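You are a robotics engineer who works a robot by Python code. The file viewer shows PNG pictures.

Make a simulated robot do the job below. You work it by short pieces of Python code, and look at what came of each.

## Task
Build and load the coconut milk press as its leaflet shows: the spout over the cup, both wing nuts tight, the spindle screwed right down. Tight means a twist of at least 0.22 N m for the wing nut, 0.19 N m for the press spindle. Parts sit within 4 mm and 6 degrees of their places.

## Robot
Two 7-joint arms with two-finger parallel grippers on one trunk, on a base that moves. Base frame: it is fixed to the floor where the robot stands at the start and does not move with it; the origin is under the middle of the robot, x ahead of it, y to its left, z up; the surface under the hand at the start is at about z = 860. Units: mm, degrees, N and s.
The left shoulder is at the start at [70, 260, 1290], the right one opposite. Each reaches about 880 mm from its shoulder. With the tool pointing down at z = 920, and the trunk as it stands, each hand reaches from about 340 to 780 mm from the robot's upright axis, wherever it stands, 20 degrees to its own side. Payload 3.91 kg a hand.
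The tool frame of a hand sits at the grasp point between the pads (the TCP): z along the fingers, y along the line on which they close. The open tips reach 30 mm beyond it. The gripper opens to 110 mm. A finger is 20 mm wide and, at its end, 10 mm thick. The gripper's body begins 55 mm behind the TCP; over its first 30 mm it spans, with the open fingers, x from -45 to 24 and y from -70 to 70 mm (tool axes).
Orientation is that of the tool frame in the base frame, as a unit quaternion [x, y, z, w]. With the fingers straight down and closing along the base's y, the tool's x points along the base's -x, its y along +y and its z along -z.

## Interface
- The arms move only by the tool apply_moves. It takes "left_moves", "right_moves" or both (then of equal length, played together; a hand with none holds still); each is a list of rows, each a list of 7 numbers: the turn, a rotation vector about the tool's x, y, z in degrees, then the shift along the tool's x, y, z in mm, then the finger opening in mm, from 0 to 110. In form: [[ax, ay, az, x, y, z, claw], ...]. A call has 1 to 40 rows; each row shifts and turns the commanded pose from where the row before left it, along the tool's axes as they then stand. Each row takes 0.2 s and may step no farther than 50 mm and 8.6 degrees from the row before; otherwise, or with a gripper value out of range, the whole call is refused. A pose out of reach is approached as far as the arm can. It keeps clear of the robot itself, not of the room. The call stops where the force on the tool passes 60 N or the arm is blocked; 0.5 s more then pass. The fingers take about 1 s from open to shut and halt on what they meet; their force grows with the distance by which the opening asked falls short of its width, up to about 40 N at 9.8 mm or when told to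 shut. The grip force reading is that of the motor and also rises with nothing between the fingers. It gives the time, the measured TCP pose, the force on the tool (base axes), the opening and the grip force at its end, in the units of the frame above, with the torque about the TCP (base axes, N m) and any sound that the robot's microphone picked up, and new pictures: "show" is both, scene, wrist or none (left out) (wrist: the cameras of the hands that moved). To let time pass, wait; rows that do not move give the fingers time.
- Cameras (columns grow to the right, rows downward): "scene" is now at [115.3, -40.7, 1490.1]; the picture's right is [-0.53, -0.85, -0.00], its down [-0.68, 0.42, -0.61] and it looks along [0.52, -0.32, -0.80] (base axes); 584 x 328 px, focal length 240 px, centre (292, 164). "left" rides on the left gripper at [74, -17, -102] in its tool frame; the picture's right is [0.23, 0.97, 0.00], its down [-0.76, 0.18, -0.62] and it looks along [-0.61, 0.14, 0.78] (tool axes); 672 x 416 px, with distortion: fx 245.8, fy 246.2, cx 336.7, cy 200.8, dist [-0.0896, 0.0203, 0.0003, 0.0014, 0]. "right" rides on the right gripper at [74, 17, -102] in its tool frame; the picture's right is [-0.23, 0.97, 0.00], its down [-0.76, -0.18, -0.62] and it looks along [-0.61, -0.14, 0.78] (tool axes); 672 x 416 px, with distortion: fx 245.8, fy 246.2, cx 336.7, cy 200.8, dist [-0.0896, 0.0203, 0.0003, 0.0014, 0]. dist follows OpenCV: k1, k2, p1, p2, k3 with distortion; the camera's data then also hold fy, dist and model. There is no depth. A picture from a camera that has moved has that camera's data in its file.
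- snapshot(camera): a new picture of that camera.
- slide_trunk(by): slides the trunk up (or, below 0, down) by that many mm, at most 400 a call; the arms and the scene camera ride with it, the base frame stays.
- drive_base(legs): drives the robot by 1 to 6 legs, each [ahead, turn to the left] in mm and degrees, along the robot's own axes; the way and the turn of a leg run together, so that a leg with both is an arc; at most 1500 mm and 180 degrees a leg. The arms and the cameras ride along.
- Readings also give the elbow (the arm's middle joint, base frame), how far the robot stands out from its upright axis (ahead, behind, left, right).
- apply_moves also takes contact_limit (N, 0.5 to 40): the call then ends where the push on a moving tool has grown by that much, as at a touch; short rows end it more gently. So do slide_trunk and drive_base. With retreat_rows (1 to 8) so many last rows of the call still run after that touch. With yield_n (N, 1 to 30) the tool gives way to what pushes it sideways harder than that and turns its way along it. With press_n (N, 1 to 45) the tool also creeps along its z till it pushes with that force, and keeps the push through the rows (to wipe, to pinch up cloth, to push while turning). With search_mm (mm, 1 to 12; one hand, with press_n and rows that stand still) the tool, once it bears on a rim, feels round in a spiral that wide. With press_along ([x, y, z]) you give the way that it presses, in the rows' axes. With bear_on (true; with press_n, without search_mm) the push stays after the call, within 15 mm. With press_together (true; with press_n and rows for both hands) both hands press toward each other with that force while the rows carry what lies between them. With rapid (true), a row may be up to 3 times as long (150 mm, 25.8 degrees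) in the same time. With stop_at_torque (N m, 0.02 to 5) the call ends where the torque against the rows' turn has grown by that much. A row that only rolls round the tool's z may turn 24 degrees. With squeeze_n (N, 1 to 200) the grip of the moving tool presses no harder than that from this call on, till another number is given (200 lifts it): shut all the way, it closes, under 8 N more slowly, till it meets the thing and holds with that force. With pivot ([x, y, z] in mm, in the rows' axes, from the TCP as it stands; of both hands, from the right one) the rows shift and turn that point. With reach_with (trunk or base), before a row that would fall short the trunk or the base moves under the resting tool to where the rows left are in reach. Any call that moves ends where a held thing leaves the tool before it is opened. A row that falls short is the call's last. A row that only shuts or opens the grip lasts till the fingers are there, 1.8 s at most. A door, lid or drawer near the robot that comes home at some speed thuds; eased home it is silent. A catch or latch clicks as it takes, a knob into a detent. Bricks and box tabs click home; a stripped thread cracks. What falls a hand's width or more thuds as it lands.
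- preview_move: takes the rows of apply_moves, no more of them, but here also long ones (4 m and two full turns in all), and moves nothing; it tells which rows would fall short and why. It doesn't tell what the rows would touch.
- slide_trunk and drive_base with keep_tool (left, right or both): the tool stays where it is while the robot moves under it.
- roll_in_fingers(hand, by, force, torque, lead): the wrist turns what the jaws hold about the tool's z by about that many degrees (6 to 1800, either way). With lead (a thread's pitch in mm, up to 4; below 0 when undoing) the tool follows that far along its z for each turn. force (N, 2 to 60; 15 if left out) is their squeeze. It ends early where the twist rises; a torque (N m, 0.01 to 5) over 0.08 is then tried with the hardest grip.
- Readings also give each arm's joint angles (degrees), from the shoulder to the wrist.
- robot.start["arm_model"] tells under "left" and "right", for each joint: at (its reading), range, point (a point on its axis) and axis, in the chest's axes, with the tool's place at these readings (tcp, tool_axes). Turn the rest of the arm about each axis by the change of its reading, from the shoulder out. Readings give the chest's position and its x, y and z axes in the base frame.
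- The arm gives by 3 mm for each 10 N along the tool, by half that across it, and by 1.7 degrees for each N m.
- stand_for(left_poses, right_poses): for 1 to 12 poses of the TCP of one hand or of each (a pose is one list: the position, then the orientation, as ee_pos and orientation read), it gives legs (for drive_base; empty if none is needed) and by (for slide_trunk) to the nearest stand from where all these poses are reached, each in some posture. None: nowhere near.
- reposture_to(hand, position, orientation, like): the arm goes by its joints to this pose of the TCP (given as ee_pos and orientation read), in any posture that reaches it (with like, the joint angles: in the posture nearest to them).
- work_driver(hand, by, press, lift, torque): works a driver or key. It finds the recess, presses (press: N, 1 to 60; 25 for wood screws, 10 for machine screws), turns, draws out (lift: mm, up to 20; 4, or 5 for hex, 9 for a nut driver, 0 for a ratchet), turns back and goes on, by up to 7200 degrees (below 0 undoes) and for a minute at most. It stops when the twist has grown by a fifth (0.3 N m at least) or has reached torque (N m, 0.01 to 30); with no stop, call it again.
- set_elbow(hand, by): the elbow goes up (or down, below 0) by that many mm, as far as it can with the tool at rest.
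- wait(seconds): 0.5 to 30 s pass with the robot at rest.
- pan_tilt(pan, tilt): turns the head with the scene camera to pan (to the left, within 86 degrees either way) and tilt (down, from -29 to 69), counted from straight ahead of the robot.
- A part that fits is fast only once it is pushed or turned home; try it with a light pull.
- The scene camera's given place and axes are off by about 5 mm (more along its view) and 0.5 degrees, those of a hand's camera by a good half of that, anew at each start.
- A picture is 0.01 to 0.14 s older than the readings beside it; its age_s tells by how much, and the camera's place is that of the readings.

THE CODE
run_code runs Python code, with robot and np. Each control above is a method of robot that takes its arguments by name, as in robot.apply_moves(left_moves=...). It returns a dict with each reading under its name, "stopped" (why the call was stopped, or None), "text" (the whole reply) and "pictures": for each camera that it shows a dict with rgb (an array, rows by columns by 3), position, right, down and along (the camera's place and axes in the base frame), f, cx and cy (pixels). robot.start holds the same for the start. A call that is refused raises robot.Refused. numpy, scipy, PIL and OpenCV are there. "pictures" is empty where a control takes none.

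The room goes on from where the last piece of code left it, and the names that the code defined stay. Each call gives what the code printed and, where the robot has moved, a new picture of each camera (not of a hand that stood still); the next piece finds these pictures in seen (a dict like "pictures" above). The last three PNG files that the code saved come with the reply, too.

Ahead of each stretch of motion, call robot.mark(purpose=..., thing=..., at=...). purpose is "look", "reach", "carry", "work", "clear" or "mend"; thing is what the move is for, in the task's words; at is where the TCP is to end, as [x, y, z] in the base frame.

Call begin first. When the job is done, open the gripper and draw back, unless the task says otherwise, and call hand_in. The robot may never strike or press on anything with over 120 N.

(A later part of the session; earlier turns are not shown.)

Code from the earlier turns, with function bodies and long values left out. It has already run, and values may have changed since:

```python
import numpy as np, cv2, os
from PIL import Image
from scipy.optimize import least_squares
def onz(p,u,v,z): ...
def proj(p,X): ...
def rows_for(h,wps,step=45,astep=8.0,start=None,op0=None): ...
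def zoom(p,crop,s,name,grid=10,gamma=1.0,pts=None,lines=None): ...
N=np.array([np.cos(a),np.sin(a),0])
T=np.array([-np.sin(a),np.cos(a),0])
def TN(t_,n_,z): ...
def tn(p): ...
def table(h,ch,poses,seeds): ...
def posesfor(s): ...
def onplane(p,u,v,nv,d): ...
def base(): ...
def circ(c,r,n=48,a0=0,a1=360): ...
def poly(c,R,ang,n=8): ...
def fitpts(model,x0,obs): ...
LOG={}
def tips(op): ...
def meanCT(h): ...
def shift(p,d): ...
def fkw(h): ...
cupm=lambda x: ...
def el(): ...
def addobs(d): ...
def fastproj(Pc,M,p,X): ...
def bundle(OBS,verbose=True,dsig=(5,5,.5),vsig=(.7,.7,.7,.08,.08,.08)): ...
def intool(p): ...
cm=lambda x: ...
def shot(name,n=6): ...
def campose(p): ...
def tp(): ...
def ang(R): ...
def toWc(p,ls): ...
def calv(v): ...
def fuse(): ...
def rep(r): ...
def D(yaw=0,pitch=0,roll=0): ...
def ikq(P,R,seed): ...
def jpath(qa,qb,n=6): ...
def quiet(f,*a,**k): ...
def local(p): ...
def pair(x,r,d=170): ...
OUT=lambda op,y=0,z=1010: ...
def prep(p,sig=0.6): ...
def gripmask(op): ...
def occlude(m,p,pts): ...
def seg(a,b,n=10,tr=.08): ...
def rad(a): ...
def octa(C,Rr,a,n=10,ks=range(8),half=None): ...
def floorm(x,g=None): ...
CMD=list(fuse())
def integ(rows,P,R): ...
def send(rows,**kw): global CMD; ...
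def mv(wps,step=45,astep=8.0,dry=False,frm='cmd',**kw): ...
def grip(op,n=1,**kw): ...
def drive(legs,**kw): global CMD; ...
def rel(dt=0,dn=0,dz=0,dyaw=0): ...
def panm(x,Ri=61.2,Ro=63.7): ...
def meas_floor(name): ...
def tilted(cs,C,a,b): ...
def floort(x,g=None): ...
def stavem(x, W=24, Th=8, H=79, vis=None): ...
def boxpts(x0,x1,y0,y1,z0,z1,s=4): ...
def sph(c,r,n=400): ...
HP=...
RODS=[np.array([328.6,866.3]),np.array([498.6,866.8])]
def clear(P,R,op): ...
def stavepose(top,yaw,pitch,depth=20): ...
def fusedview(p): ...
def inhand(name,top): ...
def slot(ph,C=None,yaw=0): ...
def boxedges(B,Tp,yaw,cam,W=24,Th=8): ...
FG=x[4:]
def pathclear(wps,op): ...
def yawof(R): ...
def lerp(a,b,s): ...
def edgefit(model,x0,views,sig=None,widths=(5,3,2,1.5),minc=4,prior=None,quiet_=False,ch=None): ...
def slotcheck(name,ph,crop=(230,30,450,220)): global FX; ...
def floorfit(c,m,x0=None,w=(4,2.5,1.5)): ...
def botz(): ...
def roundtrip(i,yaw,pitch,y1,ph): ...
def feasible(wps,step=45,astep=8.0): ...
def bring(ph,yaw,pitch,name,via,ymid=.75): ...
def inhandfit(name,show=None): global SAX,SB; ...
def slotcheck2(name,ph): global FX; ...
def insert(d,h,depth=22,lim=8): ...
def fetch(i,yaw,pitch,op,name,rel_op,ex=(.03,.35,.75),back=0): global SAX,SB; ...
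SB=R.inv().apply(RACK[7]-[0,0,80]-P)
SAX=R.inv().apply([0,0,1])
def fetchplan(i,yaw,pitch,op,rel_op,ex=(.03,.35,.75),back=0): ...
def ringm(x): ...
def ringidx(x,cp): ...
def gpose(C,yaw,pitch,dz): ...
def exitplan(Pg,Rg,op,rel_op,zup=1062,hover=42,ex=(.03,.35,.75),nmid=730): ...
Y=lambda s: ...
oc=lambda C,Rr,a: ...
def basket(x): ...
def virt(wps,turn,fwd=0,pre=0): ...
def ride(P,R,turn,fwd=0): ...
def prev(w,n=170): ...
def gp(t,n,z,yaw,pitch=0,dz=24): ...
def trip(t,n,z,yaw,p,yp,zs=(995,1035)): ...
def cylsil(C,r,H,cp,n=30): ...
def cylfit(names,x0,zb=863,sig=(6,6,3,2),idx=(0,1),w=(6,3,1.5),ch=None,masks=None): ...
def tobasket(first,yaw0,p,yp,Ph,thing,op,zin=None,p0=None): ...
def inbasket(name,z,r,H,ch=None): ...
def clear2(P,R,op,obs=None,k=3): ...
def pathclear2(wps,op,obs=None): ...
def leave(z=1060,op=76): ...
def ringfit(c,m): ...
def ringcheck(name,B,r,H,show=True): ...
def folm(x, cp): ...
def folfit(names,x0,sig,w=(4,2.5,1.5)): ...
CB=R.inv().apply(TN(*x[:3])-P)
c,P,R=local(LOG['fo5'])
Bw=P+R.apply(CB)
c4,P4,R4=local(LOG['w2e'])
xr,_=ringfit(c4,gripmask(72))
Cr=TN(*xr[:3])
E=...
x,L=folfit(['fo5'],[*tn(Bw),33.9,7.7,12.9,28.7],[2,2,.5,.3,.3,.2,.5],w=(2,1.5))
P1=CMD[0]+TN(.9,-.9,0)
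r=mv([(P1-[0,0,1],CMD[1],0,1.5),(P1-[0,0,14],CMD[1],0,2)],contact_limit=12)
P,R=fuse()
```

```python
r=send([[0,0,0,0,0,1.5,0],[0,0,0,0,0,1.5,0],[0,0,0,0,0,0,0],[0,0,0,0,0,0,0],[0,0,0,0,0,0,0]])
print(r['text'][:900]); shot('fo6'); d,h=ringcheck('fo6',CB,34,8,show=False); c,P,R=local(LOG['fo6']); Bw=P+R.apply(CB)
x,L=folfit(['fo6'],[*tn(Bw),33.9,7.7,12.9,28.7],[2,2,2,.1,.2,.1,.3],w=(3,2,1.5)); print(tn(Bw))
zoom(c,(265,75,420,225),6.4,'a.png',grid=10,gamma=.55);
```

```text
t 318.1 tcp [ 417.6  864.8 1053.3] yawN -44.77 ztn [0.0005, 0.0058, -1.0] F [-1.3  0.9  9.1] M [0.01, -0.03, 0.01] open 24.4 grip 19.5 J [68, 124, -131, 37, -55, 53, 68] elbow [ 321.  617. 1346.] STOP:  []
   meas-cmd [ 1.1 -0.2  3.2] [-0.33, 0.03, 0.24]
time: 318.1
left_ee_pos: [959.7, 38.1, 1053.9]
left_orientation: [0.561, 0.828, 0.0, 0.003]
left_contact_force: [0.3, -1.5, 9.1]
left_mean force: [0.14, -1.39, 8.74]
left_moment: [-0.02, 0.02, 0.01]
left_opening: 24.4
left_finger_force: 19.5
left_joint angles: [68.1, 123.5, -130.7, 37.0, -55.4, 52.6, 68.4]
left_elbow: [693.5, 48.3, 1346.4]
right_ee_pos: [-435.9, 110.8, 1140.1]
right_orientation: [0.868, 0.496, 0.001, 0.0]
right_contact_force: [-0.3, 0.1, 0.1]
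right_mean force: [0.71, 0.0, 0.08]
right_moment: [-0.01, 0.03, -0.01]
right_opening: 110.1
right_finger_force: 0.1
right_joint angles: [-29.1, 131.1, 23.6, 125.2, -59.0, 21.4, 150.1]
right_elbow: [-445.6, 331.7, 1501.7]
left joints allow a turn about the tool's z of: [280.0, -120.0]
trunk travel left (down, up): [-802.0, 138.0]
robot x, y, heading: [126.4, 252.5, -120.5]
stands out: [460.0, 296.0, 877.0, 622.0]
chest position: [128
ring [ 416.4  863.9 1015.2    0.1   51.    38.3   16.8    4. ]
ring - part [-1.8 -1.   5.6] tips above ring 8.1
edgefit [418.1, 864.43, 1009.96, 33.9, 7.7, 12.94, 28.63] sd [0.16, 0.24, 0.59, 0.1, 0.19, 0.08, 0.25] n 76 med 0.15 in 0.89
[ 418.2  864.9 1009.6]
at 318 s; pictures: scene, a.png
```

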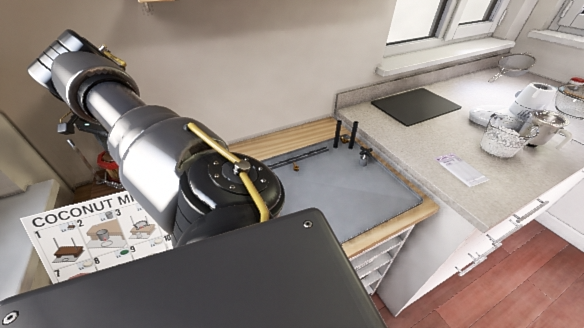

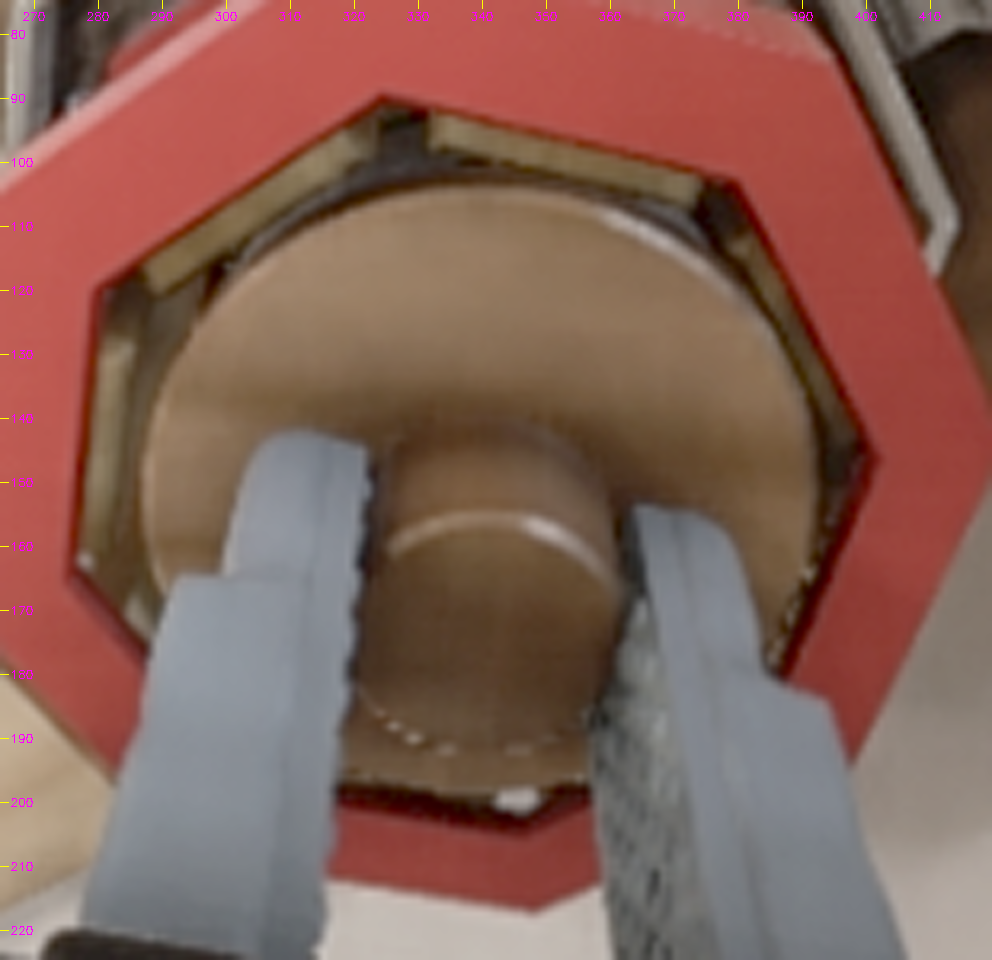

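```python
def puck(t,n,zb,r,H,f,cp,k=40):
    C=TN(t,n,zb); v=(cp-C)*[1,1,0]; dd=np.linalg.norm(v); a0=np.arctan2(v[1],v[0]); al=np.arccos(min(r/dd,1)); out=[]
    for a,zc in((np.linspace(a0+al,a0+2*np.pi-al,k),H-f),(np.linspace(a0-al,a0+al,k),f)):
        u=np.stack([np.cos(a),np.sin(a),0*a],1); Q=C+(r-f)*u+[0,0,zc]; w=cp-Q; hh=(w*u).sum(1); L_=np.hypot(hh,w[:,2]); e=np.arctan2(w[:,2],hh)-np.arccos(f/L_)
        out.append(Q+f*(u*np.cos(e)[:,None]+np.outer(np.sin(e),[0,0,1])))
    return out
names=['s6b','s7a','cup2','cup3','w2a']; cs=[local(LOG[n])[0] for n in names]
# each view gets its own small shift, so only the shape is shared
mod=lambda x:sum([puck(x[3+2*i],x[4+2*i],863,x[0],x[1],x[2],c_['position']) for i,c_ in enumerate(cs)],[])
x=edgefit(mod,[30,24,5]+[-403.5,442.5]*5,[(c_,gripmask(LOG[n]['open']),[2*k,2*k+1]) for k,(c_,n) in enumerate(zip(cs,names))],sig=[1,5,3]+[3,3]*5,widths=(4,2.5,1.5))
L=mod(x); ims=[]
for k,c_ in enumerate(cs[:3]):
    u,v=proj(c_,TN(-403.5,442.5,875)[None])[0]; u=max(u,46); ims.append(zoom(c_,(u-45,v-35,u+45,v+35),5,None,grid=10,lines=L[2*k:2*k+2] if k!=1 else None))
Image.fromarray(np.hstack([i[:345] for i in ims])).save('a.png')
```

```text
edgefit [30.13, 22.81, 4.34, -406.84, 438.3, -407.4, 437.77, -402.81, 440.77, -404.1, 441.66, -403.13, 443.84] sd [0.12, 0.46, 0.66, 0.61, 0.72, 0.53, 0.56, 0.27, 0.28, 0.37, 0.33, 0.15, 0.11] n 309 med 0.15 in 0.96
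at 318 s; pictures: a.png
```

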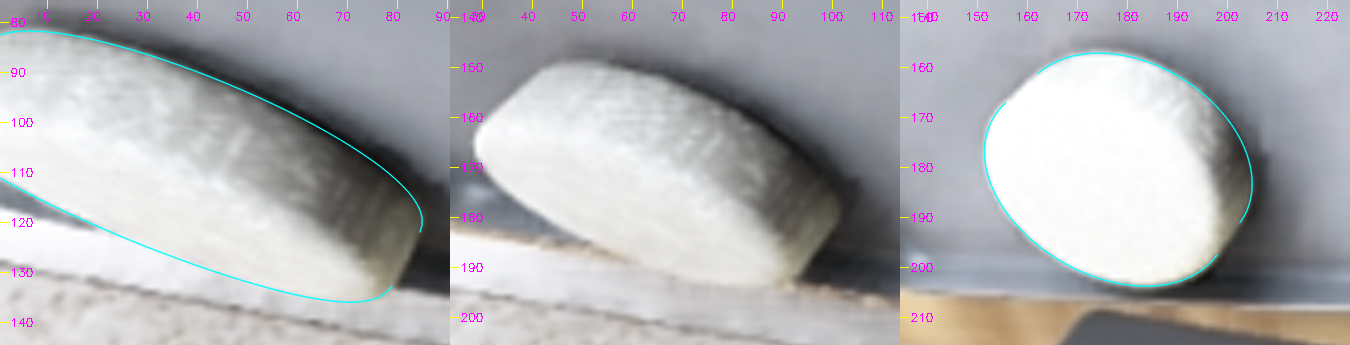

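```python
u,v=proj(c,TN(499.5,866,1100.4)[None])[0]; print(u,v)
def rodfit(c,x0,m=None,show=None):
    mod=lambda x:[circ(TN(*x[:3]),x[3],40)]
    x=edgefit(mod,x0,[(c,m,None)],sig=[3,3,.3,.5],widths=(8,4,2)); return x
xr=rodfit(c,[499.5,866,1100.4,4.2])
zoom(c,(u-60,v-50,u+40,v+35),8,'a.png',grid=10,lines=[circ(TN(*xr[:3]),xr[3],40)]);
```

```text
579.5177977971405 169.3684064128511
edgefit [498.33, 867.01, 1100.42, 4.75] sd [0.24, 0.37, 0.3, 0.08] n 29 med 0.52 in 0.69
at 318 s; pictures: a.png
```

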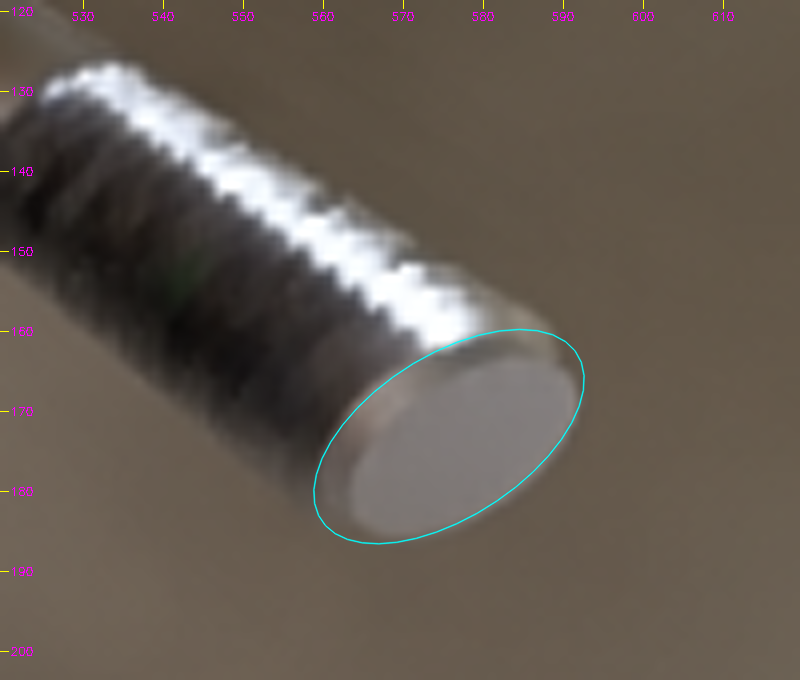

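```python
def rodsil(C,cp,r,z0,z1,n=20):
    v=(C-cp)*[1,1,0]; dd=np.linalg.norm(v); v/=dd; s=np.cross([0,0,1.],v); k=r/dd
    return [seg((C+r*(sg*s*np.sqrt(1-k*k)-v*k))*[1,1,0]+[0,0,z0],(C+r*(sg*s*np.sqrt(1-k*k)-v*k))*[1,1,0]+[0,0,z1],n) for sg in(-1,1)]
c7,P7,R7=local(LOG['rg4']); m7=gripmask(90)
xr7,idx7=ringfit(c7,m7)
mod=lambda x:rodsil(TN(x[0]-85,x[1],0),c7['position'],x[2],935,975)+rodsil(TN(x[0]+85,x[1],0),c7['position'],x[2],940,1060)
xx=edgefit(mod,[413.5,866.6,5],[(c7,m7,None)],sig=[4,4,.3],widths=(4,2.5,1.5))
mo=occlude(m7.copy(),c7,np.vstack([oc(TN(*xr7[:3]),52,0),oc(TN(*xr7[:2],950),45,0)]))
xf=edgefit(lambda x:floorm(x,FG)[:16],[415,865,948.3,0],[(c7,mo,[2,3,4,5,10,11,12,13])],sig=[3,3,1,1],widths=(3,2,1.5),ch=[1,-.5,-.5])
zoom(c7,(320,100,560,260),4.4,'a.png',grid=10,gamma=.7,lines=mod(xx)+[ringm(xr7)[i] for i in idx7]+floorm(xf,FG)[2:6]);
```

```text
ring [ 416.4  863.8 1014.5   -0.2   51.    38.6   16.1    4. ]
edgefit [413.0, 864.97, 4.97] sd [0.12, 0.31, 0.09] n 60 med 0.17 in 0.98
edgefit [413.24, 863.57, 948.18, 0.56] sd [0.31, 0.47, 0.99, 0.71] n 25 med 0.11 in 1.00
at 318 s; pictures: a.png
```

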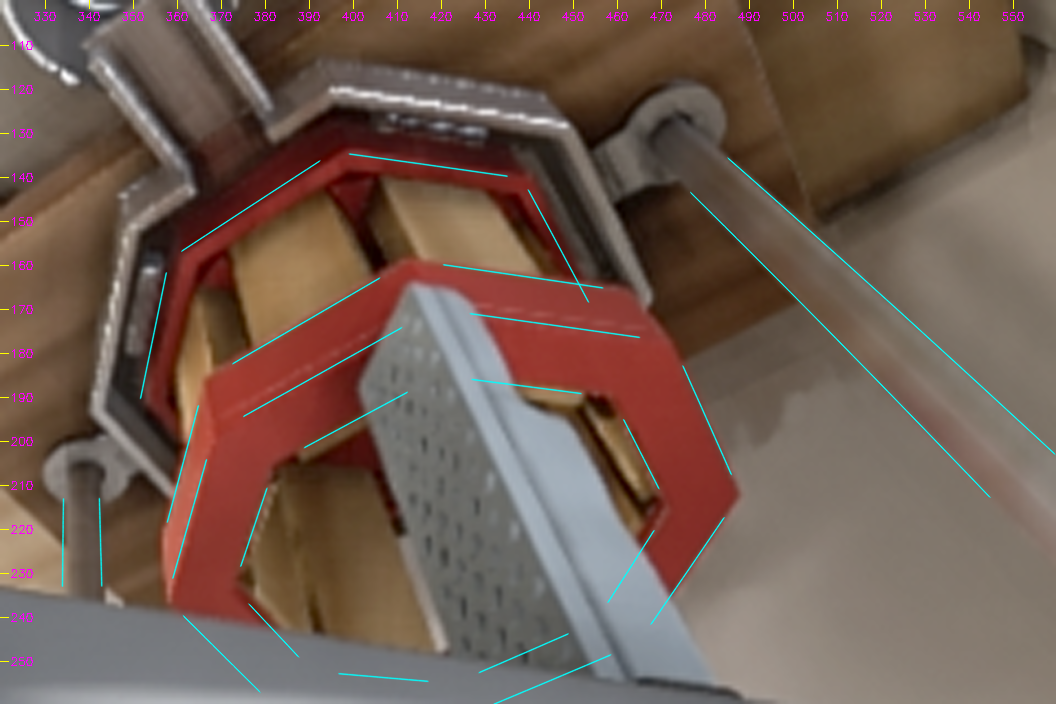

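```python
zoom(c7,(335,105,495,215),6.5,'a.png',grid=5,gamma=.55);
zoom(c,(250,20,450,125),5.5,'b.png',grid=5,gamma=.55);
```

```text
at 318 s; pictures: a.png, b.png
```

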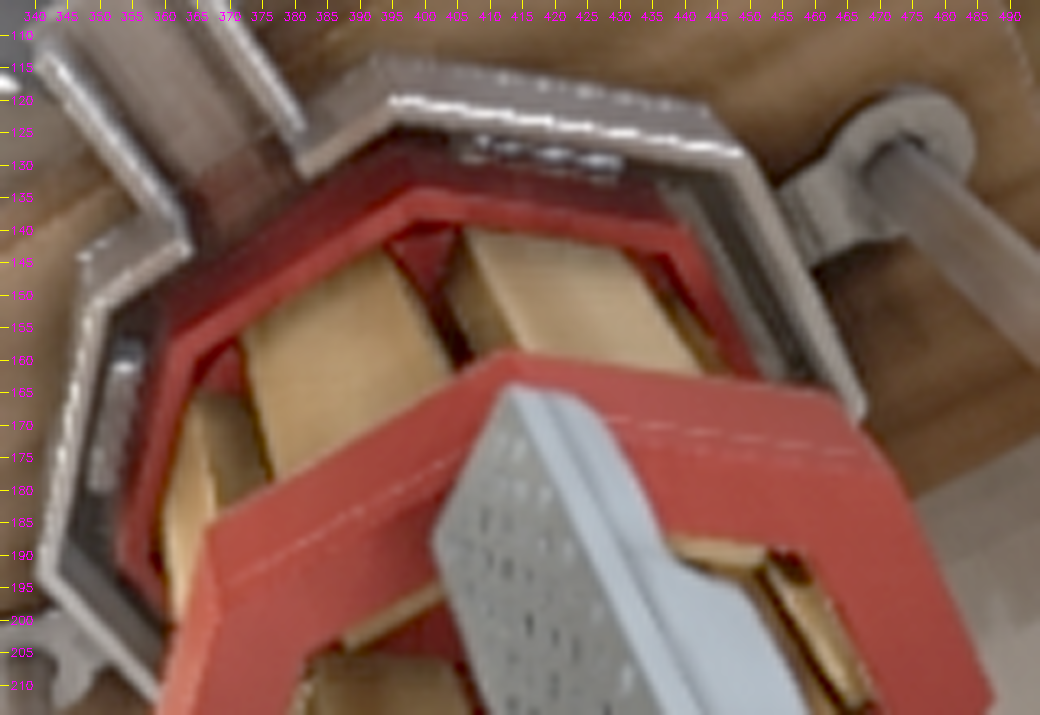

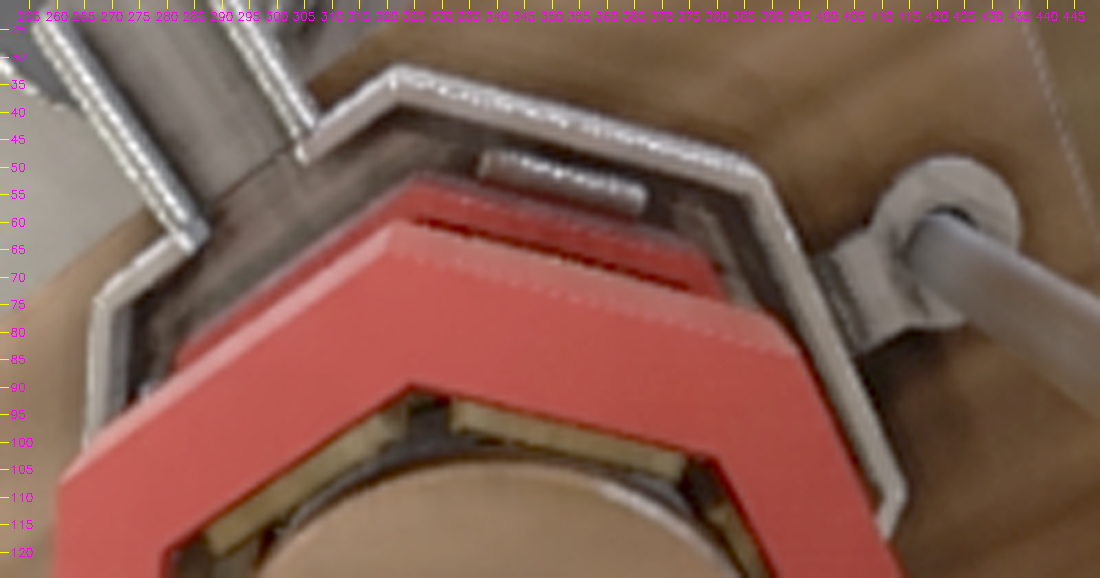

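```python
def cornerfit(c,pts,Ro,z0,sz=1.5,lab=''):
    f=lambda x:np.r_[np.concatenate([proj(c,(TN(x[0],x[1],x[2]+dz)+rad(a+x[3])[0]*Ro/np.cos(np.pi/8))[None])[0]-uv for a,dz,uv in pts])/.5,(x[2]-z0)/sz,x[3]/1]
    s=least_squares(f,[415,865,z0,0]); print(lab,np.round(s.x,1),'rms %.2f'%(np.sqrt(np.mean(s.fun[:-2]**2))*.5)); return s.x
A=lambda X,Y:np.array([335+X/6.5-.5,105+Y/6.5-.5]); B_=lambda X,Y:np.array([250+X/5.5-.5,20+Y/5.5-.5])
cornerfit(c7,[(157.5,0,A(410,190)),(112.5,0,A(686,228)),(202.5,0,A(172,345)),(247.5,0,A(118,555))],51,948.3,lab='floor')
cornerfit(c7,[(202.5,0,A(218,590)),(112.5,0,A(882,468)),(67.5,0,A(995,700)),(157.5,-16.5,A(505,352)),(112.5,-16.5,A(835,397)),(202.5,-16.5,A(208,527))],51,1015.3,lab='ring')
cornerfit(c7,[(157.5,0,A(393,97)),(112.5,0,A(744,148)),(67.5,0,A(868,412)),(247.5,0,A(38,578)),(202.5,0,A(86,303))],64,944,lab='pan')
print('rods',xx,'lug L',tn(onz(c7,*A(903,163),929)))
cornerfit(c,[(157.5,0,B_(420,182)),(112.5,0,B_(703,255)),(202.5,0,B_(176,355))],51,948.3,lab='floor')
cornerfit(c,[(157.5,0,B_(398,245)),(112.5,0,B_(797,352)),(202.5,0,B_(60,485)),(157.5,-16.5,B_(395,221))],51,1015.3,lab='ring')
cornerfit(c,[(157.5,0,B_(397,70)),(112.5,0,B_(767,172)),(67.5,0,B_(908,492)),(202.5,0,B_(93,296))],64,944,lab='pan')
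print('lug L',tn(onz(c,*B_(945,240),929)))
```

```text
floor [414.8 865.3 945.7  -0.2] rms 0.54
ring [ 416.1  864.2 1013.1   -0.5] rms 0.82
pan [414.  865.8 944.2   0.1] rms 0.38
rods [413. 865.   5.] lug L [500.2 864.9 929. ]
floor [415.4 866.2 947.3   0.2] rms 0.46
ring [ 416.4  864.2 1014.4    0.1] rms 0.68
pan [414.6 866.4 944.6  -0.1] rms 0.16
lug L [500.  865.8 929. ]
at 318 s; pictures: none, as the robot has not moved
```

```python
P1=CMD[0]+TN(-2.6,1.0,3.8); robot.mark(purpose='carry',thing='follower',at=(P1-[0,0,1]).tolist())
r=mv([(CMD[0]+[0,0,4.0],CMD[1],0,4),(P1,CMD[1],0,1.5),(P1-[0,0,1.0],CMD[1],0,1)])
shot('fo7'); d,h=ringcheck('fo7',CB,34,8,show=False)
```

```text
t 319.1 tcp [ 415.   864.6 1053.4] yawN -44.74 ztn [0.0064, 0.0011, -1.0] F [ 1.2 -0.3  6.2] M [0.02, 0.11, -0.05] open 24.4 grip 20.0 J [68, 124, -130, 38, -56, 52, 68] elbow [ 324.  616. 1347.] STOP:  []
   meas-cmd [ 1.1 -1.4  0.6] [-0.06, 0.37, 0.26]
ring [ 416.1  863.3 1015.     0.3   51.    38.3   16.7    4. ]
ring - part [ 0.2 -1.1  5.2] tips above ring 8.5
at 319 s; pictures: scene
```

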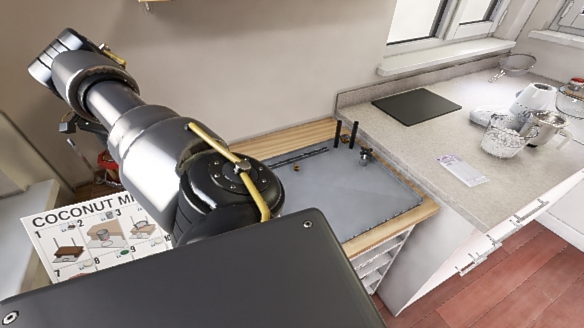

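```python
robot.mark(purpose='clear',thing='follower',at=(CMD[0]+[0,0,18]).tolist())
grip(42); shot('fo8'); c,P,R=local(LOG['fo8'])
x,L=folfit(['fo8'],[415.9,864.4,1009.8,33.9,7.7,12.9,28.7],[2,2,4,.1,.2,.1,.3],w=(3,2,1.5))
zoom(c,(265,75,420,225),6,'a.png',grid=10,gamma=.55,lines=L)
def spose(t,n,ztop,yaw,p,depth=14,zt=10): R=D(yaw,p); return TN(t,n,ztop-depth)-R.apply([0,0,zt]),R
for nm,(t,n),rod in(('sl2',(-354.2,739.7),0),('sl2',(-354.2,739.7),1),('sl1',(-411.1,707.2),0),('sl1',(-411.1,707.2),1)):
    for yaw,yp in((-55,-20),(-55,0),(-55,15),(-65,-45)):
        p=35; Pg,Rg=spose(t,n,991,yaw,p); Ps,Rs=spose(*RODS[rod],1059,yp,p); Y=lambda s:D(lerp(yaw,yp,s),p)
        w=leave(1072,42)[:2]+[(TN(280,735,1045),D(-50,10),42),(TN(-100,680,1020),Y(0),42),(Pg-Rg.apply([0,0,55]),Rg,42),(Pg,Rg,42),(Pg+[0,0,30],Rg,0),(TN(-150,690,1060),Rg,0),(TN(130,712,1100),Y(.4),0),(TN(300,750,1200),Y(.8),0),(Ps+TN(0,-40,185),Rs,0),(Ps+[0,0,180],Rs,0),(Ps,Rs,0)]
        print(nm,rod,yaw,yp,prev(w,120))
```

```text
t 320.3 tcp [ 414.8  866.1 1053.1] yawN -44.86 ztn [0.0058, 0.002, -1.0] F [-0.4  0.5 -0.8] M [0.01, -0.02, 0.0] open 41.5 grip 0.1 J [67, 124, -129, 38, -56, 52, 68] elbow [ 320.  615. 1347.] STOP:  []
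   meas-cmd [0.9 0.1 0.3] [-0.11, 0.33, 0.14]
edgefit [415.71, 865.36, 1010.58, 33.91, 7.73, 12.9, 28.58] sd [0.15, 0.23, 0.54, 0.1, 0.18, 0.07, 0.24] n 97 med 0.16 in 0.88
sl2 0 -55 -20 ok
sl2 0 -55 0 ok
sl2 0 -55 15 24 rows: left hand would fall short: row 21, 22, 23 (row 21: joint 2, 7 at its end (1 is at the shoulder); short by 63.0 mm and 1
sl2 0 -65 -45 ok
sl2 1 -55 -20 25 rows: left hand would fall short: row 21, 22, 23, 24 (row 21: joint 2, 3 at its end (1 is at the shoulder); short by 34.0 mm a
sl2 1 -55 0 25 rows: left hand would fall short: row 22 (row 22: joint 2, 3 at its end (1 is at the shoulder); short by 74.0 mm and 4.0 degre
sl2 1 -55 15 ok
sl2 1 -65 -45 25 rows: left hand would fall short: row 21, 22, 23, 24, 25 (row 21: joint 2, 3 at its end (1 is at the shoulder); short by 66.0 
sl1 0 -55 -20 ok
sl1 0 -55 0 ok
sl1 0 -55 15 25 rows: left hand would fall short: row 22, 23, 24 (row 22: joint 2, 7 at its end (1 is at the shoulder); short by 63.0 mm and 1
sl1 0 -65 -45 ok
sl1 1 -55 -20 26 rows: left hand would fall short: row 22, 23, 24, 25 (row 22: joint 2, 3 at its end (1 is at the shoulder); short by 34.0 mm a
sl1 1 -55 0 26 rows: left hand would fall short: row 23 (row 23: joint 2, 3 at its end (1 is at the shoulder); short by 74.0 mm and 4.0 degre
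sl1 1 -55 15 ok
sl1 1 -65 -45 25 rows: left hand would fall short: row 21, 22, 23, 24, 25 (row 21: joint 2, 3 at its end (1 is at the shoulder); short by 66.0
at 320 s; pictures: scene, left, a.png
```

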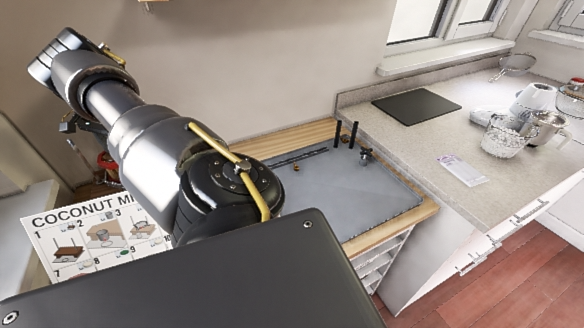

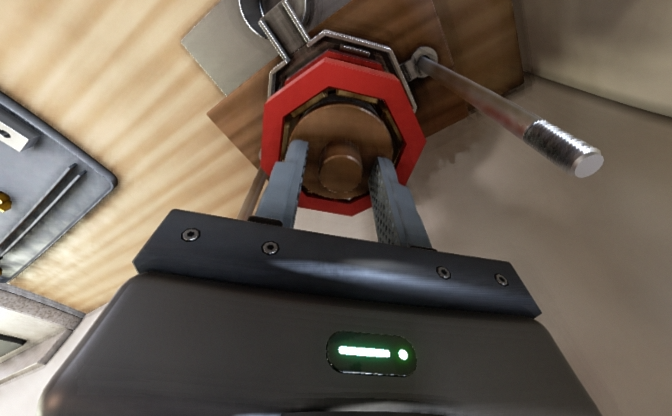

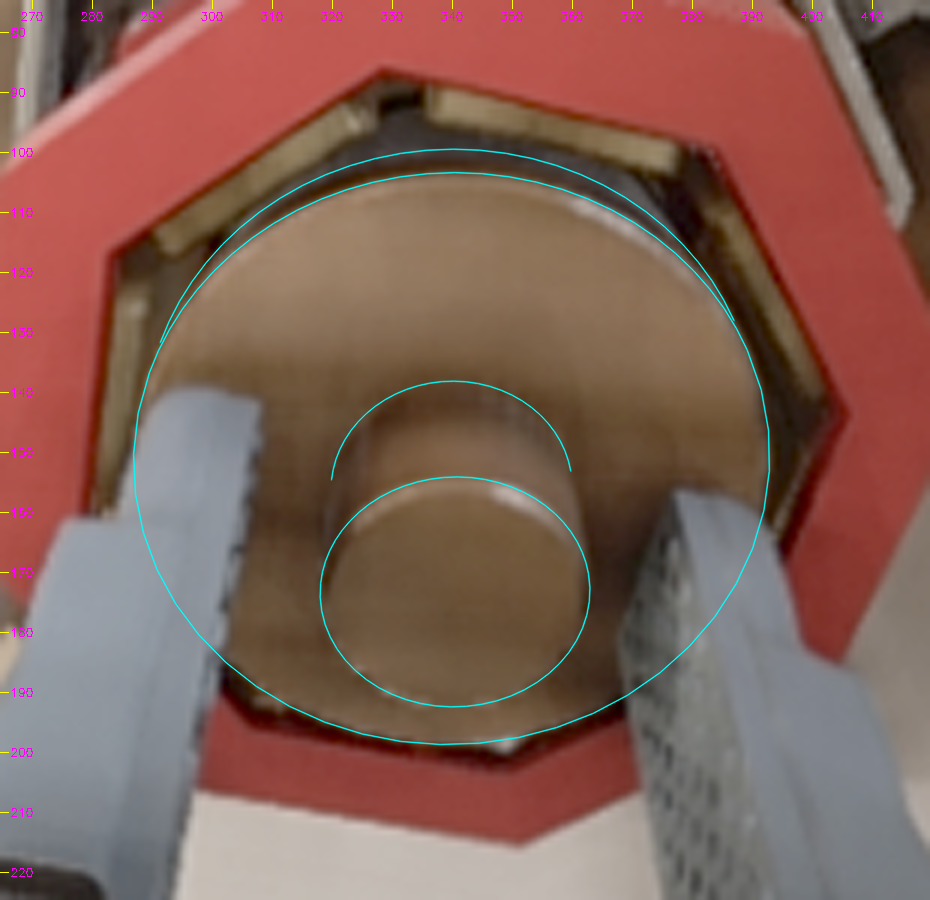

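```python
BOX=dict(leaf=((104,526),(520,575),(800,1126)),shelf=((-600,200),(722,1000),(1424,1600)),wall=((-900,900),(968,1100),(0,2000)),lwall=((627,900),(0,1100),(0,2000)))
def clear3(P,R,op,k=2,extra=None):
    parts=dict(HP); parts['fing']=np.vstack([boxpts(-10,10,*sorted((s*op/2,s*(op/2+15))),-55,30) for s in(-1,1)]); parts['w2']=boxpts(-55,55,-55,55,-335,-255); out=[]
    if extra is not None: parts['load']=extra
    for nm,g in parts.items():
        W=R.apply(g)+P; w=np.stack([W@T,W@N,W[:,2]],1)
        for o,b in BOX.items():
            b=np.array(b); out.append((np.linalg.norm(np.maximum(np.maximum(b[:,0]-w,w-b[:,1]),0),axis=1).min(),nm+'/'+o))
    return [(round(a),b) for a,b in sorted(out)[:k]]
def pathclear3(wps,op,extra=None):
    best=(999,)
    for P,R in integ(rows_for('left',wps,20,6,start=CMD),*CMD):
        k=clear3(P,R,op,extra=extra)[0]
        if k[0]<best[0]: best=(*k,np.round(tn(P)).tolist())
    print('room clearance',best); return best[0]
Pg,Rg=spose(-354.2,739.7,991,-55,35)
robot.mark(purpose='reach',thing='first sleeve',at=Pg.tolist())
w=leave(1076,42)[:2]+[(TN(280,740,1055),D(-50,8),42),(TN(-100,690,1030),D(-55,33),42),(Pg-Rg.apply([0,0,48]),Rg,42)]
print(feasible(w)); assert pathclear(w,42)>8 and pathclear2(w,42)>8 and pathclear3(w,42)>15
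r=mv(w); shot('sl0'); c,P,R=local(LOG['sl0']); zoom(c,(230,10,450,240),4,'a.png',grid=10,gamma=.6);
```

```text
(True, 'every row is in reach')
clearance (33, 'lump/rodR', [414.0, 866.0, 1064.0])
tray clearance (19, 'fing/sl2', [-327.0, 721.0, 1025.0])
room clearance (24, 'w2/wall', [414.0, 866.0, 1064.0])
t 325.5 tcp [-330.   723.  1024.1] yawN -54.81 ztn [-0.4694, 0.3272, -0.8201] F [ 0.3  0.6 -0.9] M [0.02, -0.03, 0.0] open 41.5 grip 0.0 J [70, 77, -73, 66, -55, -20, 115] elbow [  29.  615. 1262.] STOP:  []
   meas-cmd [-3.   2.4 -0.4] [0.17, -0.01, 0.09]
at 325 s; pictures: scene, left, a.png
```

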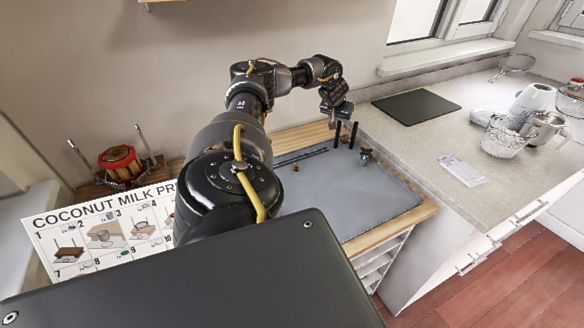

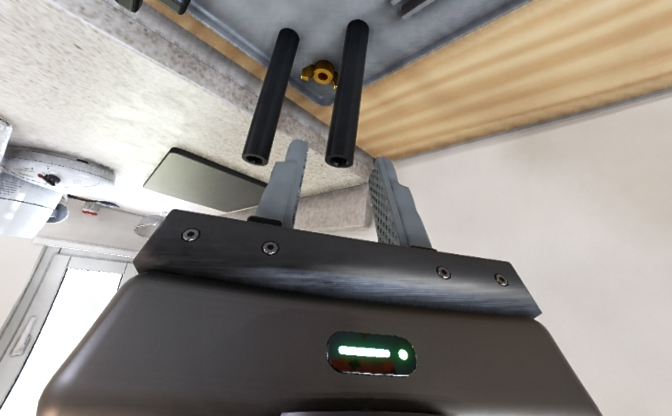

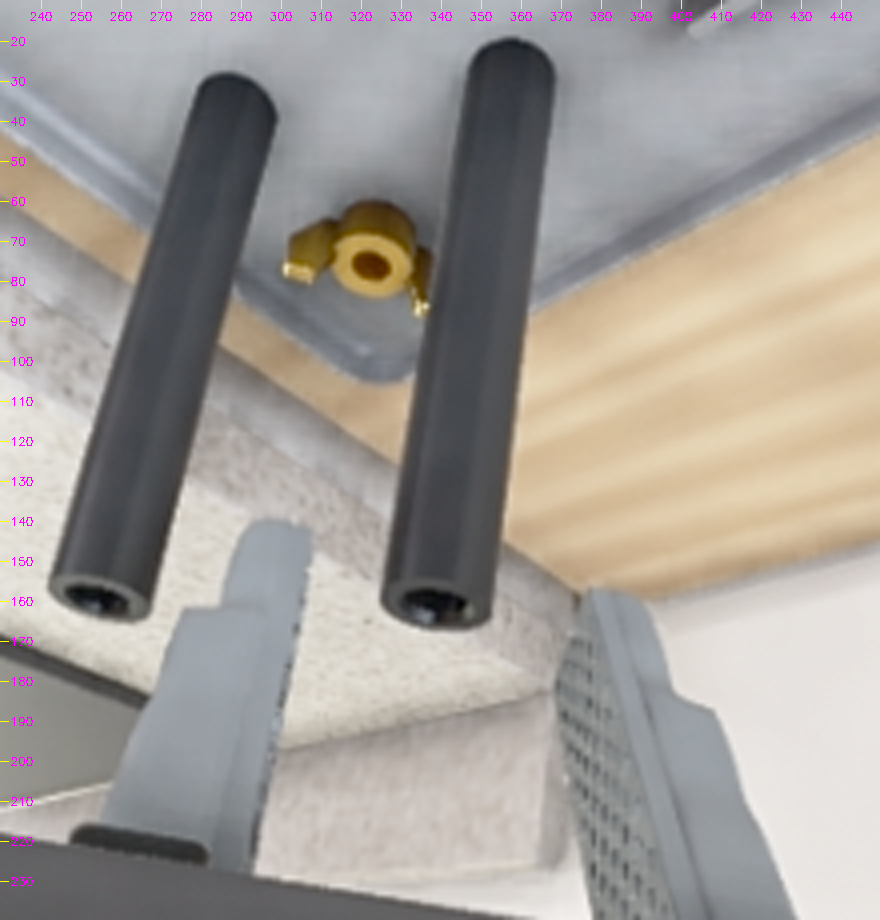

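```python
def slm(B,Tp,r,cp,ri=6):
    ax=(Tp-B)/np.linalg.norm(Tp-B); v=cp-B; v=v-ax*(v@ax); dd=np.linalg.norm(v); v/=dd; s=np.cross(ax,v); al=np.arccos(r/dd)
    pt=lambda C,a,r_=r:C+r_*(np.outer(np.cos(a),v)+np.outer(np.sin(a),s))
    return [seg(pt(B,[sg*al])[0],pt(Tp,[sg*al])[0],30,.03) for sg in(-1,1)]+[pt(B,np.linspace(-al,al,16)),pt(Tp,np.linspace(al,2*np.pi-al,16)),pt(Tp,np.linspace(-al,al,12)),pt(Tp,np.linspace(0,2*np.pi,16),ri)]
SL={}
for k,(t,n) in dict(a=(-354.2,739.7),b=(-411.1,707.2)).items():
    mod=lambda x:slm(TN(x[0],x[1],862.5),TN(*x[:3]),x[3],c['position'],x[4])
    x=edgefit(mod,[t,n,991,9,6],[(c,gripmask(42),None)],sig=[4,4,2,.5,.5],widths=(5,3,1.5)); SL[k]=x; L=(L if k=='b' else [])+mod(x)
zoom(c,(230,10,400,180),5.5,'a.png',grid=10,gamma=.6,lines=L);
```

```text
edgefit [-354.05, 740.93, 992.55, 9.65, 5.92] sd [0.23, 0.21, 0.24, 0.09, 0.28] n 100 med 0.10 in 0.98
edgefit [-409.34, 705.69, 992.5, 9.62, 6.01] sd [0.32, 0.15, 0.22, 0.09, 0.31] n 105 med 0.08 in 1.00
at 325 s; pictures: a.png
```

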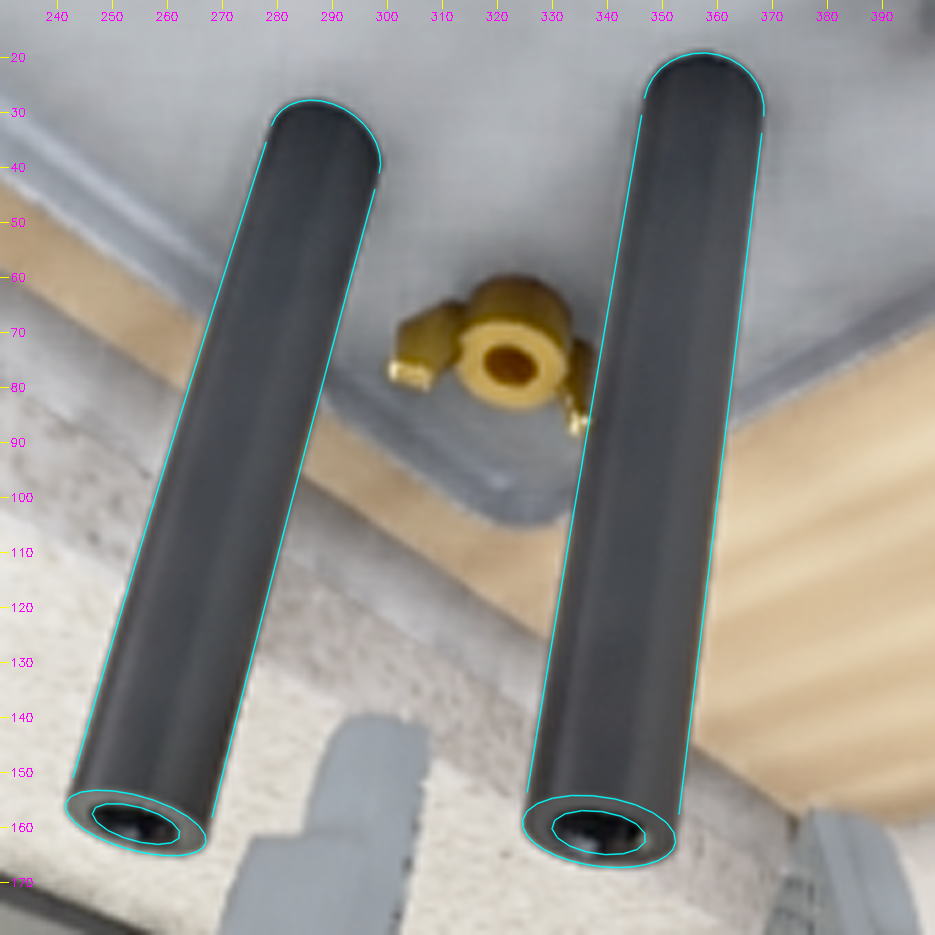

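```python
def takesleeve(k,name,corr):
    global SB,SAX
    Pg,Rg=spose(*SL[k][:3],yawof(CMD[1]),35)
    r=mv([(Pg-corr,Rg,34,16)],contact_limit=6); assert not r['stopped']
    grip(0,squeeze_n=30); shot(name); return sleevefit(name,TN(*SL[k][:2],862.5))
def sleevefit(name,B0=None,fixz=True):
    global SB,SAX
    c,P,R=local(LOG[name]); 
    if B0 is None: B0=P+R.apply(SB); ax=R.apply(SAX)
    else: ax=np.array([0,0,1.])
    ex=R.apply([1,0,0])*[1,1,0]; ex/=np.linalg.norm(ex); ey=R.apply([0,1,0])
    BT=lambda x:(B0+ex*x[0]+ey*x[1]+[0,0,x[4]],B0+ax*130+ex*x[2]+ey*x[3]+[0,0,x[4]])
    mod=lambda x:slm(*BT(x),9.62,c['position']); m=gripmask(LOG[name]['open']); m[150:215,332:350]=1
    x=edgefit(mod,np.zeros(5),[(c,m,[0,1,2,3,4])],sig=[2,2,2,1.5,.5],widths=(4,2.5,1.5))
    B,Tp=BT(x); SB=R.inv().apply(B-P); SAX=R.inv().apply((Tp-B)/130); print('bottom',tn(B),'in hand',SB,'lean',tn(Tp-B)[:2])
    zoom(c,(300,5,410,215),4.5,'a.png',grid=10,gamma=.6,lines=mod(x)); return B,Tp
takesleeve('a','sl1',TN(-1.5,1.2,0));
```

```text
t 327.8 tcp [-351.6  738.3  986.4] yawN -54.91 ztn [-0.4699, 0.3348, -0.8168] F [-0.  -0.1  0.8] M [0.04, 0.01, 0.01] open 33.6 grip 0.1 J [67, 72, -75, 55, -48, -16, 109] elbow [  -2.  600. 1244.] STOP:  []
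   meas-cmd [-3.8  1.9 -0.4] [-0.28, -0.09, 0.21]
t 328.8 tcp [-350.7  739.1  985.8] yawN -55.02 ztn [-0.4702, 0.3355, -0.8163] F [ 0.4 -0.2 -0.6] M [-0.02, 0.04, -0.01] open 18.8 grip 27.8 J [71, 72, -80, 56, -47, -15, 111] elbow [  -4.  600. 1248.] STOP:  []
   meas-cmd [-2.9  2.6 -1. ] [-0.37, -0.09, 0.16]
edgefit [0.59, 0.58, 0.59, 0.59, -0.02] sd [0.29, 0.15, 1.02, 0.3, 0.33] n 62 med 0.12 in 0.97
bottom [-353.2  741.1  862.5] in hand [ 68.6  -0.3 102.5] lean [-0.  0.]
at 329 s; pictures: scene, left, a.png
```

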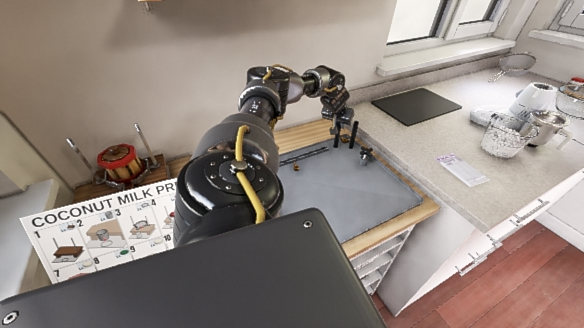

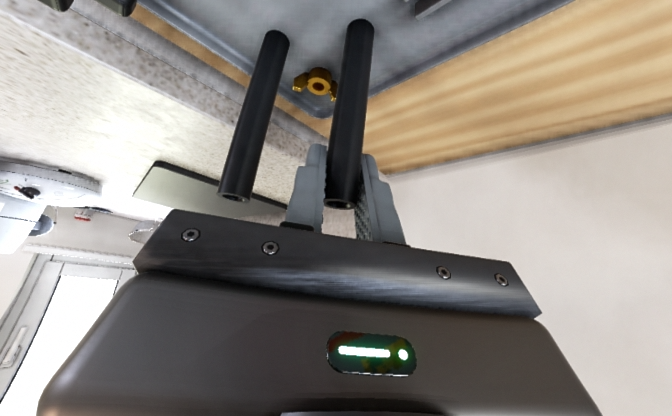

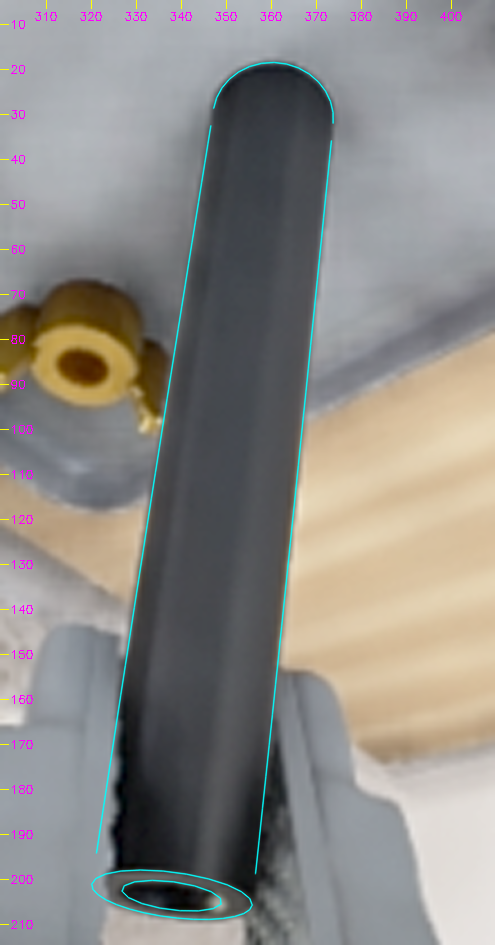

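```python
def sleeveto(rod,yp,thing,side=-24):
    P,R=CMD; y0=yawof(R); Rs=D(yp,35); Y=lambda s:D(lerp(y0,yp,s),35); ey=Rs.apply([0,1,0])
    Ph=TN(*RODS[rod],1107)-Rs.apply(SB)+ey*side
    robot.mark(purpose='carry',thing=thing,at=(TN(*RODS[rod],929)-Rs.apply(SB)).tolist())
    load=np.array([SB+SAX*s for s in np.linspace(0,130,14)])
    for z1,z2,z3 in((1060,1110,1190),(1050,1090,1150),(1080,1150,1220)):
        w=[(P+TN(3,-2,32),R,0,16),(TN(-150,700,z1),Y(.05),0),(TN(100,715,z2),Y(.4),0),(TN(lerp(100,Ph@T,.62),760,z3),Y(.8),0),(Ph+TN(-18,-45,3),Rs,0,35),(Ph,Rs,0,18)]
        ok,tx=feasible(w)
        ok2=prev(w+[(Ph-ey*side,Rs,0),(Ph-ey*side-[0,0,90],Rs,0),(Ph-ey*side-[0,0,178],Rs,0)])
        if ok and ok2=='ok': break
        print(tx,ok2)
    assert ok and ok2=='ok' and pathclear(w,20)>8 and pathclear3(w,20,load)>15
    return mv(w)
r=sleeveto(1,15,'first sleeve'); shot('sl2'); c,P,R=local(LOG['sl2']); zoom(c,(330,0,430,70),10,'b.png',grid=5,gamma=.8); sleevefit('sl2');
```

```text
left hand would fall short: row 25 (row 25: joint 2, 7 at its end (1 is at the shoulder); short by 19.0 mm and 2.0 degrees; anothe 20 rows: left hand would fall short: row 14 (row 14: joint 2, 7 at its end (1 is at the shoulder); short by 20.0 mm and 2.0 degrees; another posture of the arm reaches the last po
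left hand would fall short: row 25 (row 25: joint 2, 7 at its end (1 is at the shoulder); short by 19.0 mm and 2.0 degrees; anothe 20 rows: left hand would fall short: row 14 (row 14: joint 2, 7 at its end (1 is at the shoulder); short by 21.0 mm and 2.0 degrees; another posture of the arm reaches the last po
left hand would fall short: row 17, 18, 19, 20, 21, 22 (row 17: joint 2, 5 at its end (1 is at the shoulder); short by 36.0 mm and 20 rows: left hand would fall short: row 8, 9, 10, 11, 12, 13, 14, 15, 16, 17, 18, 19, 20 (row 8: joint 2, 5 at its end (1 is at the shoulder); short by 37.0 mm and 4.0 degrees; a
Traceback (most recent call last):
  File "code166", line 14, in <module>
    r=sleeveto(1,15,'first sleeve'); shot('sl2'); c,P,R=local(LOG['sl2']); zoom(c,(330,0,430,70),10,'b.png',grid=5,gamma=.8); sleevefit('sl2');
  File "code166", line 12, in sleeveto
    assert ok and ok2=='ok' and pathclear(w,20)>8 and pathclear3(w,20,load)>15
           ^^^^^^^^^^^^^^^^^^^^^^^^^^^^^^^^^^^^^^^^^^^^^^^^^^^^^^^^^^^^^^^^^^^
AssertionError
at 329 s; pictures: scene
```

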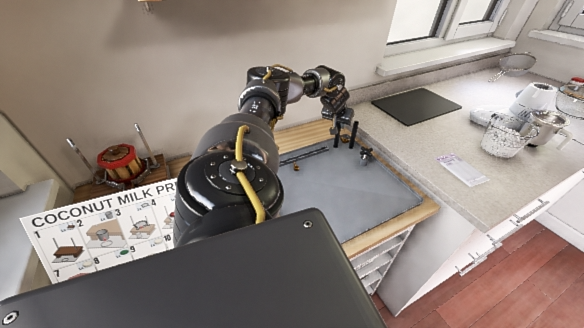

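```python
def sleeveplan(rod,yp,side,zs,app,mid=(.62,760,.8)):
    P,R=CMD; y0=yawof(R); Rs=D(yp,35); Y=lambda s:D(lerp(y0,yp,s),35); ey=Rs.apply([0,1,0]); Ph=TN(*RODS[rod],1107)-Rs.apply(SB)+ey*side
    w=[(P+TN(3,-2,32),R,0,16),(TN(-150,700,zs[0]),Y(.05),0),(TN(100,715,zs[1]),Y(.4),0),(TN(lerp(100,Ph@T,mid[0]),mid[1],zs[2]),Y(mid[2]),0),(Ph+TN(*app),Rs,0,35),(Ph,Rs,0,18)]
    return w,[(Ph-ey*side,Rs,0),(Ph-ey*side-[0,0,90],Rs,0),(Ph-ey*side-[0,0,178],Rs,0)]
for yp in(0,5,10,15,20):
    for app,mid in(((-18,-45,3),(.62,760,.8)),((-40,-20,3),(.62,790,.8))):
        w,w2=sleeveplan(1,yp,-24,(1060,1110,1190),app,mid); print(yp,app,feasible(w)[1][:90],'|',prev(w+w2,100))
```

```text
0 (-18, -45, 3) every row is in reach | ok
0 (-40, -20, 3) every row is in reach | ok
5 (-18, -45, 3) every row is in reach | ok
5 (-40, -20, 3) every row is in reach | ok
10 (-18, -45, 3) every row is in reach | ok
10 (-40, -20, 3) every row is in reach | ok
15 (-18, -45, 3) left hand would fall short: row 25 (row 25: joint 2, 7 at its end (1 is at the shoulder);  | 20 rows: left hand would fall short: row 14 (row 14: joint 2, 7 at its end (1 is at the shoulder); short by 2
15 (-40, -20, 3) left hand would fall short: row 24 (row 24: joint 2, 7 at its end (1 is at the shoulder);  | 19 rows: left hand would fall short: row 13 (row 13: joint 2, 7 at its end (1 is at the shoulder); short by 2
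20 (-18, -45, 3) left hand would fall short: row 23, 24, 25 (row 23: joint 2, 7 at its end (1 is at the sho | 20 rows: left hand would fall short: row 12, 13, 14, 15, 16 (row 12: joint 2, 7 at its end (1 is at the shoul
20 (-40, -20, 3) left hand would fall short: row 22, 23, 24 (row 22: joint 2, 7 at its end (1 is at the sho | 19 rows: left hand would fall short: row 11, 12, 13, 14, 15 (row 11: joint 2, 7 at its end (1 is at the shoul
at 329 s; pictures: scene
```

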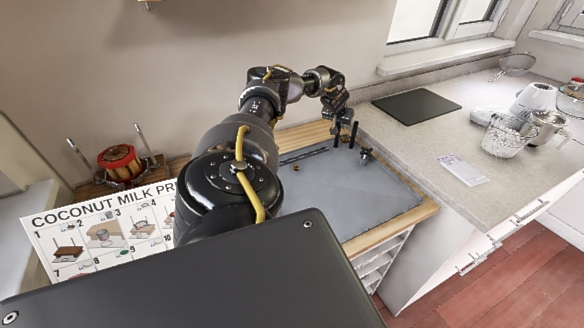

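```python
r=sleeveto(1,5,'first sleeve'); shot('sl2'); c,P,R=local(LOG['sl2']); zoom(c,(330,0,430,70),10,'b.png',grid=5,gamma=.8); sleevefit('sl2');
```

```text
clearance (74, 'fing/wall', [475.0, 866.0, 1230.0])
room clearance (11, 'cam/leaf', [42.0, 712.0, 1098.0])
Traceback (most recent call last):
  File "code168", line 1, in <module>
    r=sleeveto(1,5,'first sleeve'); shot('sl2'); c,P,R=local(LOG['sl2']); zoom(c,(330,0,430,70),10,'b.png',grid=5,gamma=.8); sleevefit('sl2');
  File "code166", line 12, in sleeveto
    assert ok and ok2=='ok' and pathclear(w,20)>8 and pathclear3(w,20,load)>15
           ^^^^^^^^^^^^^^^^^^^^^^^^^^^^^^^^^^^^^^^^^^^^^^^^^^^^^^^^^^^^^^^^^^^
AssertionError
at 329 s; pictures: scene
```

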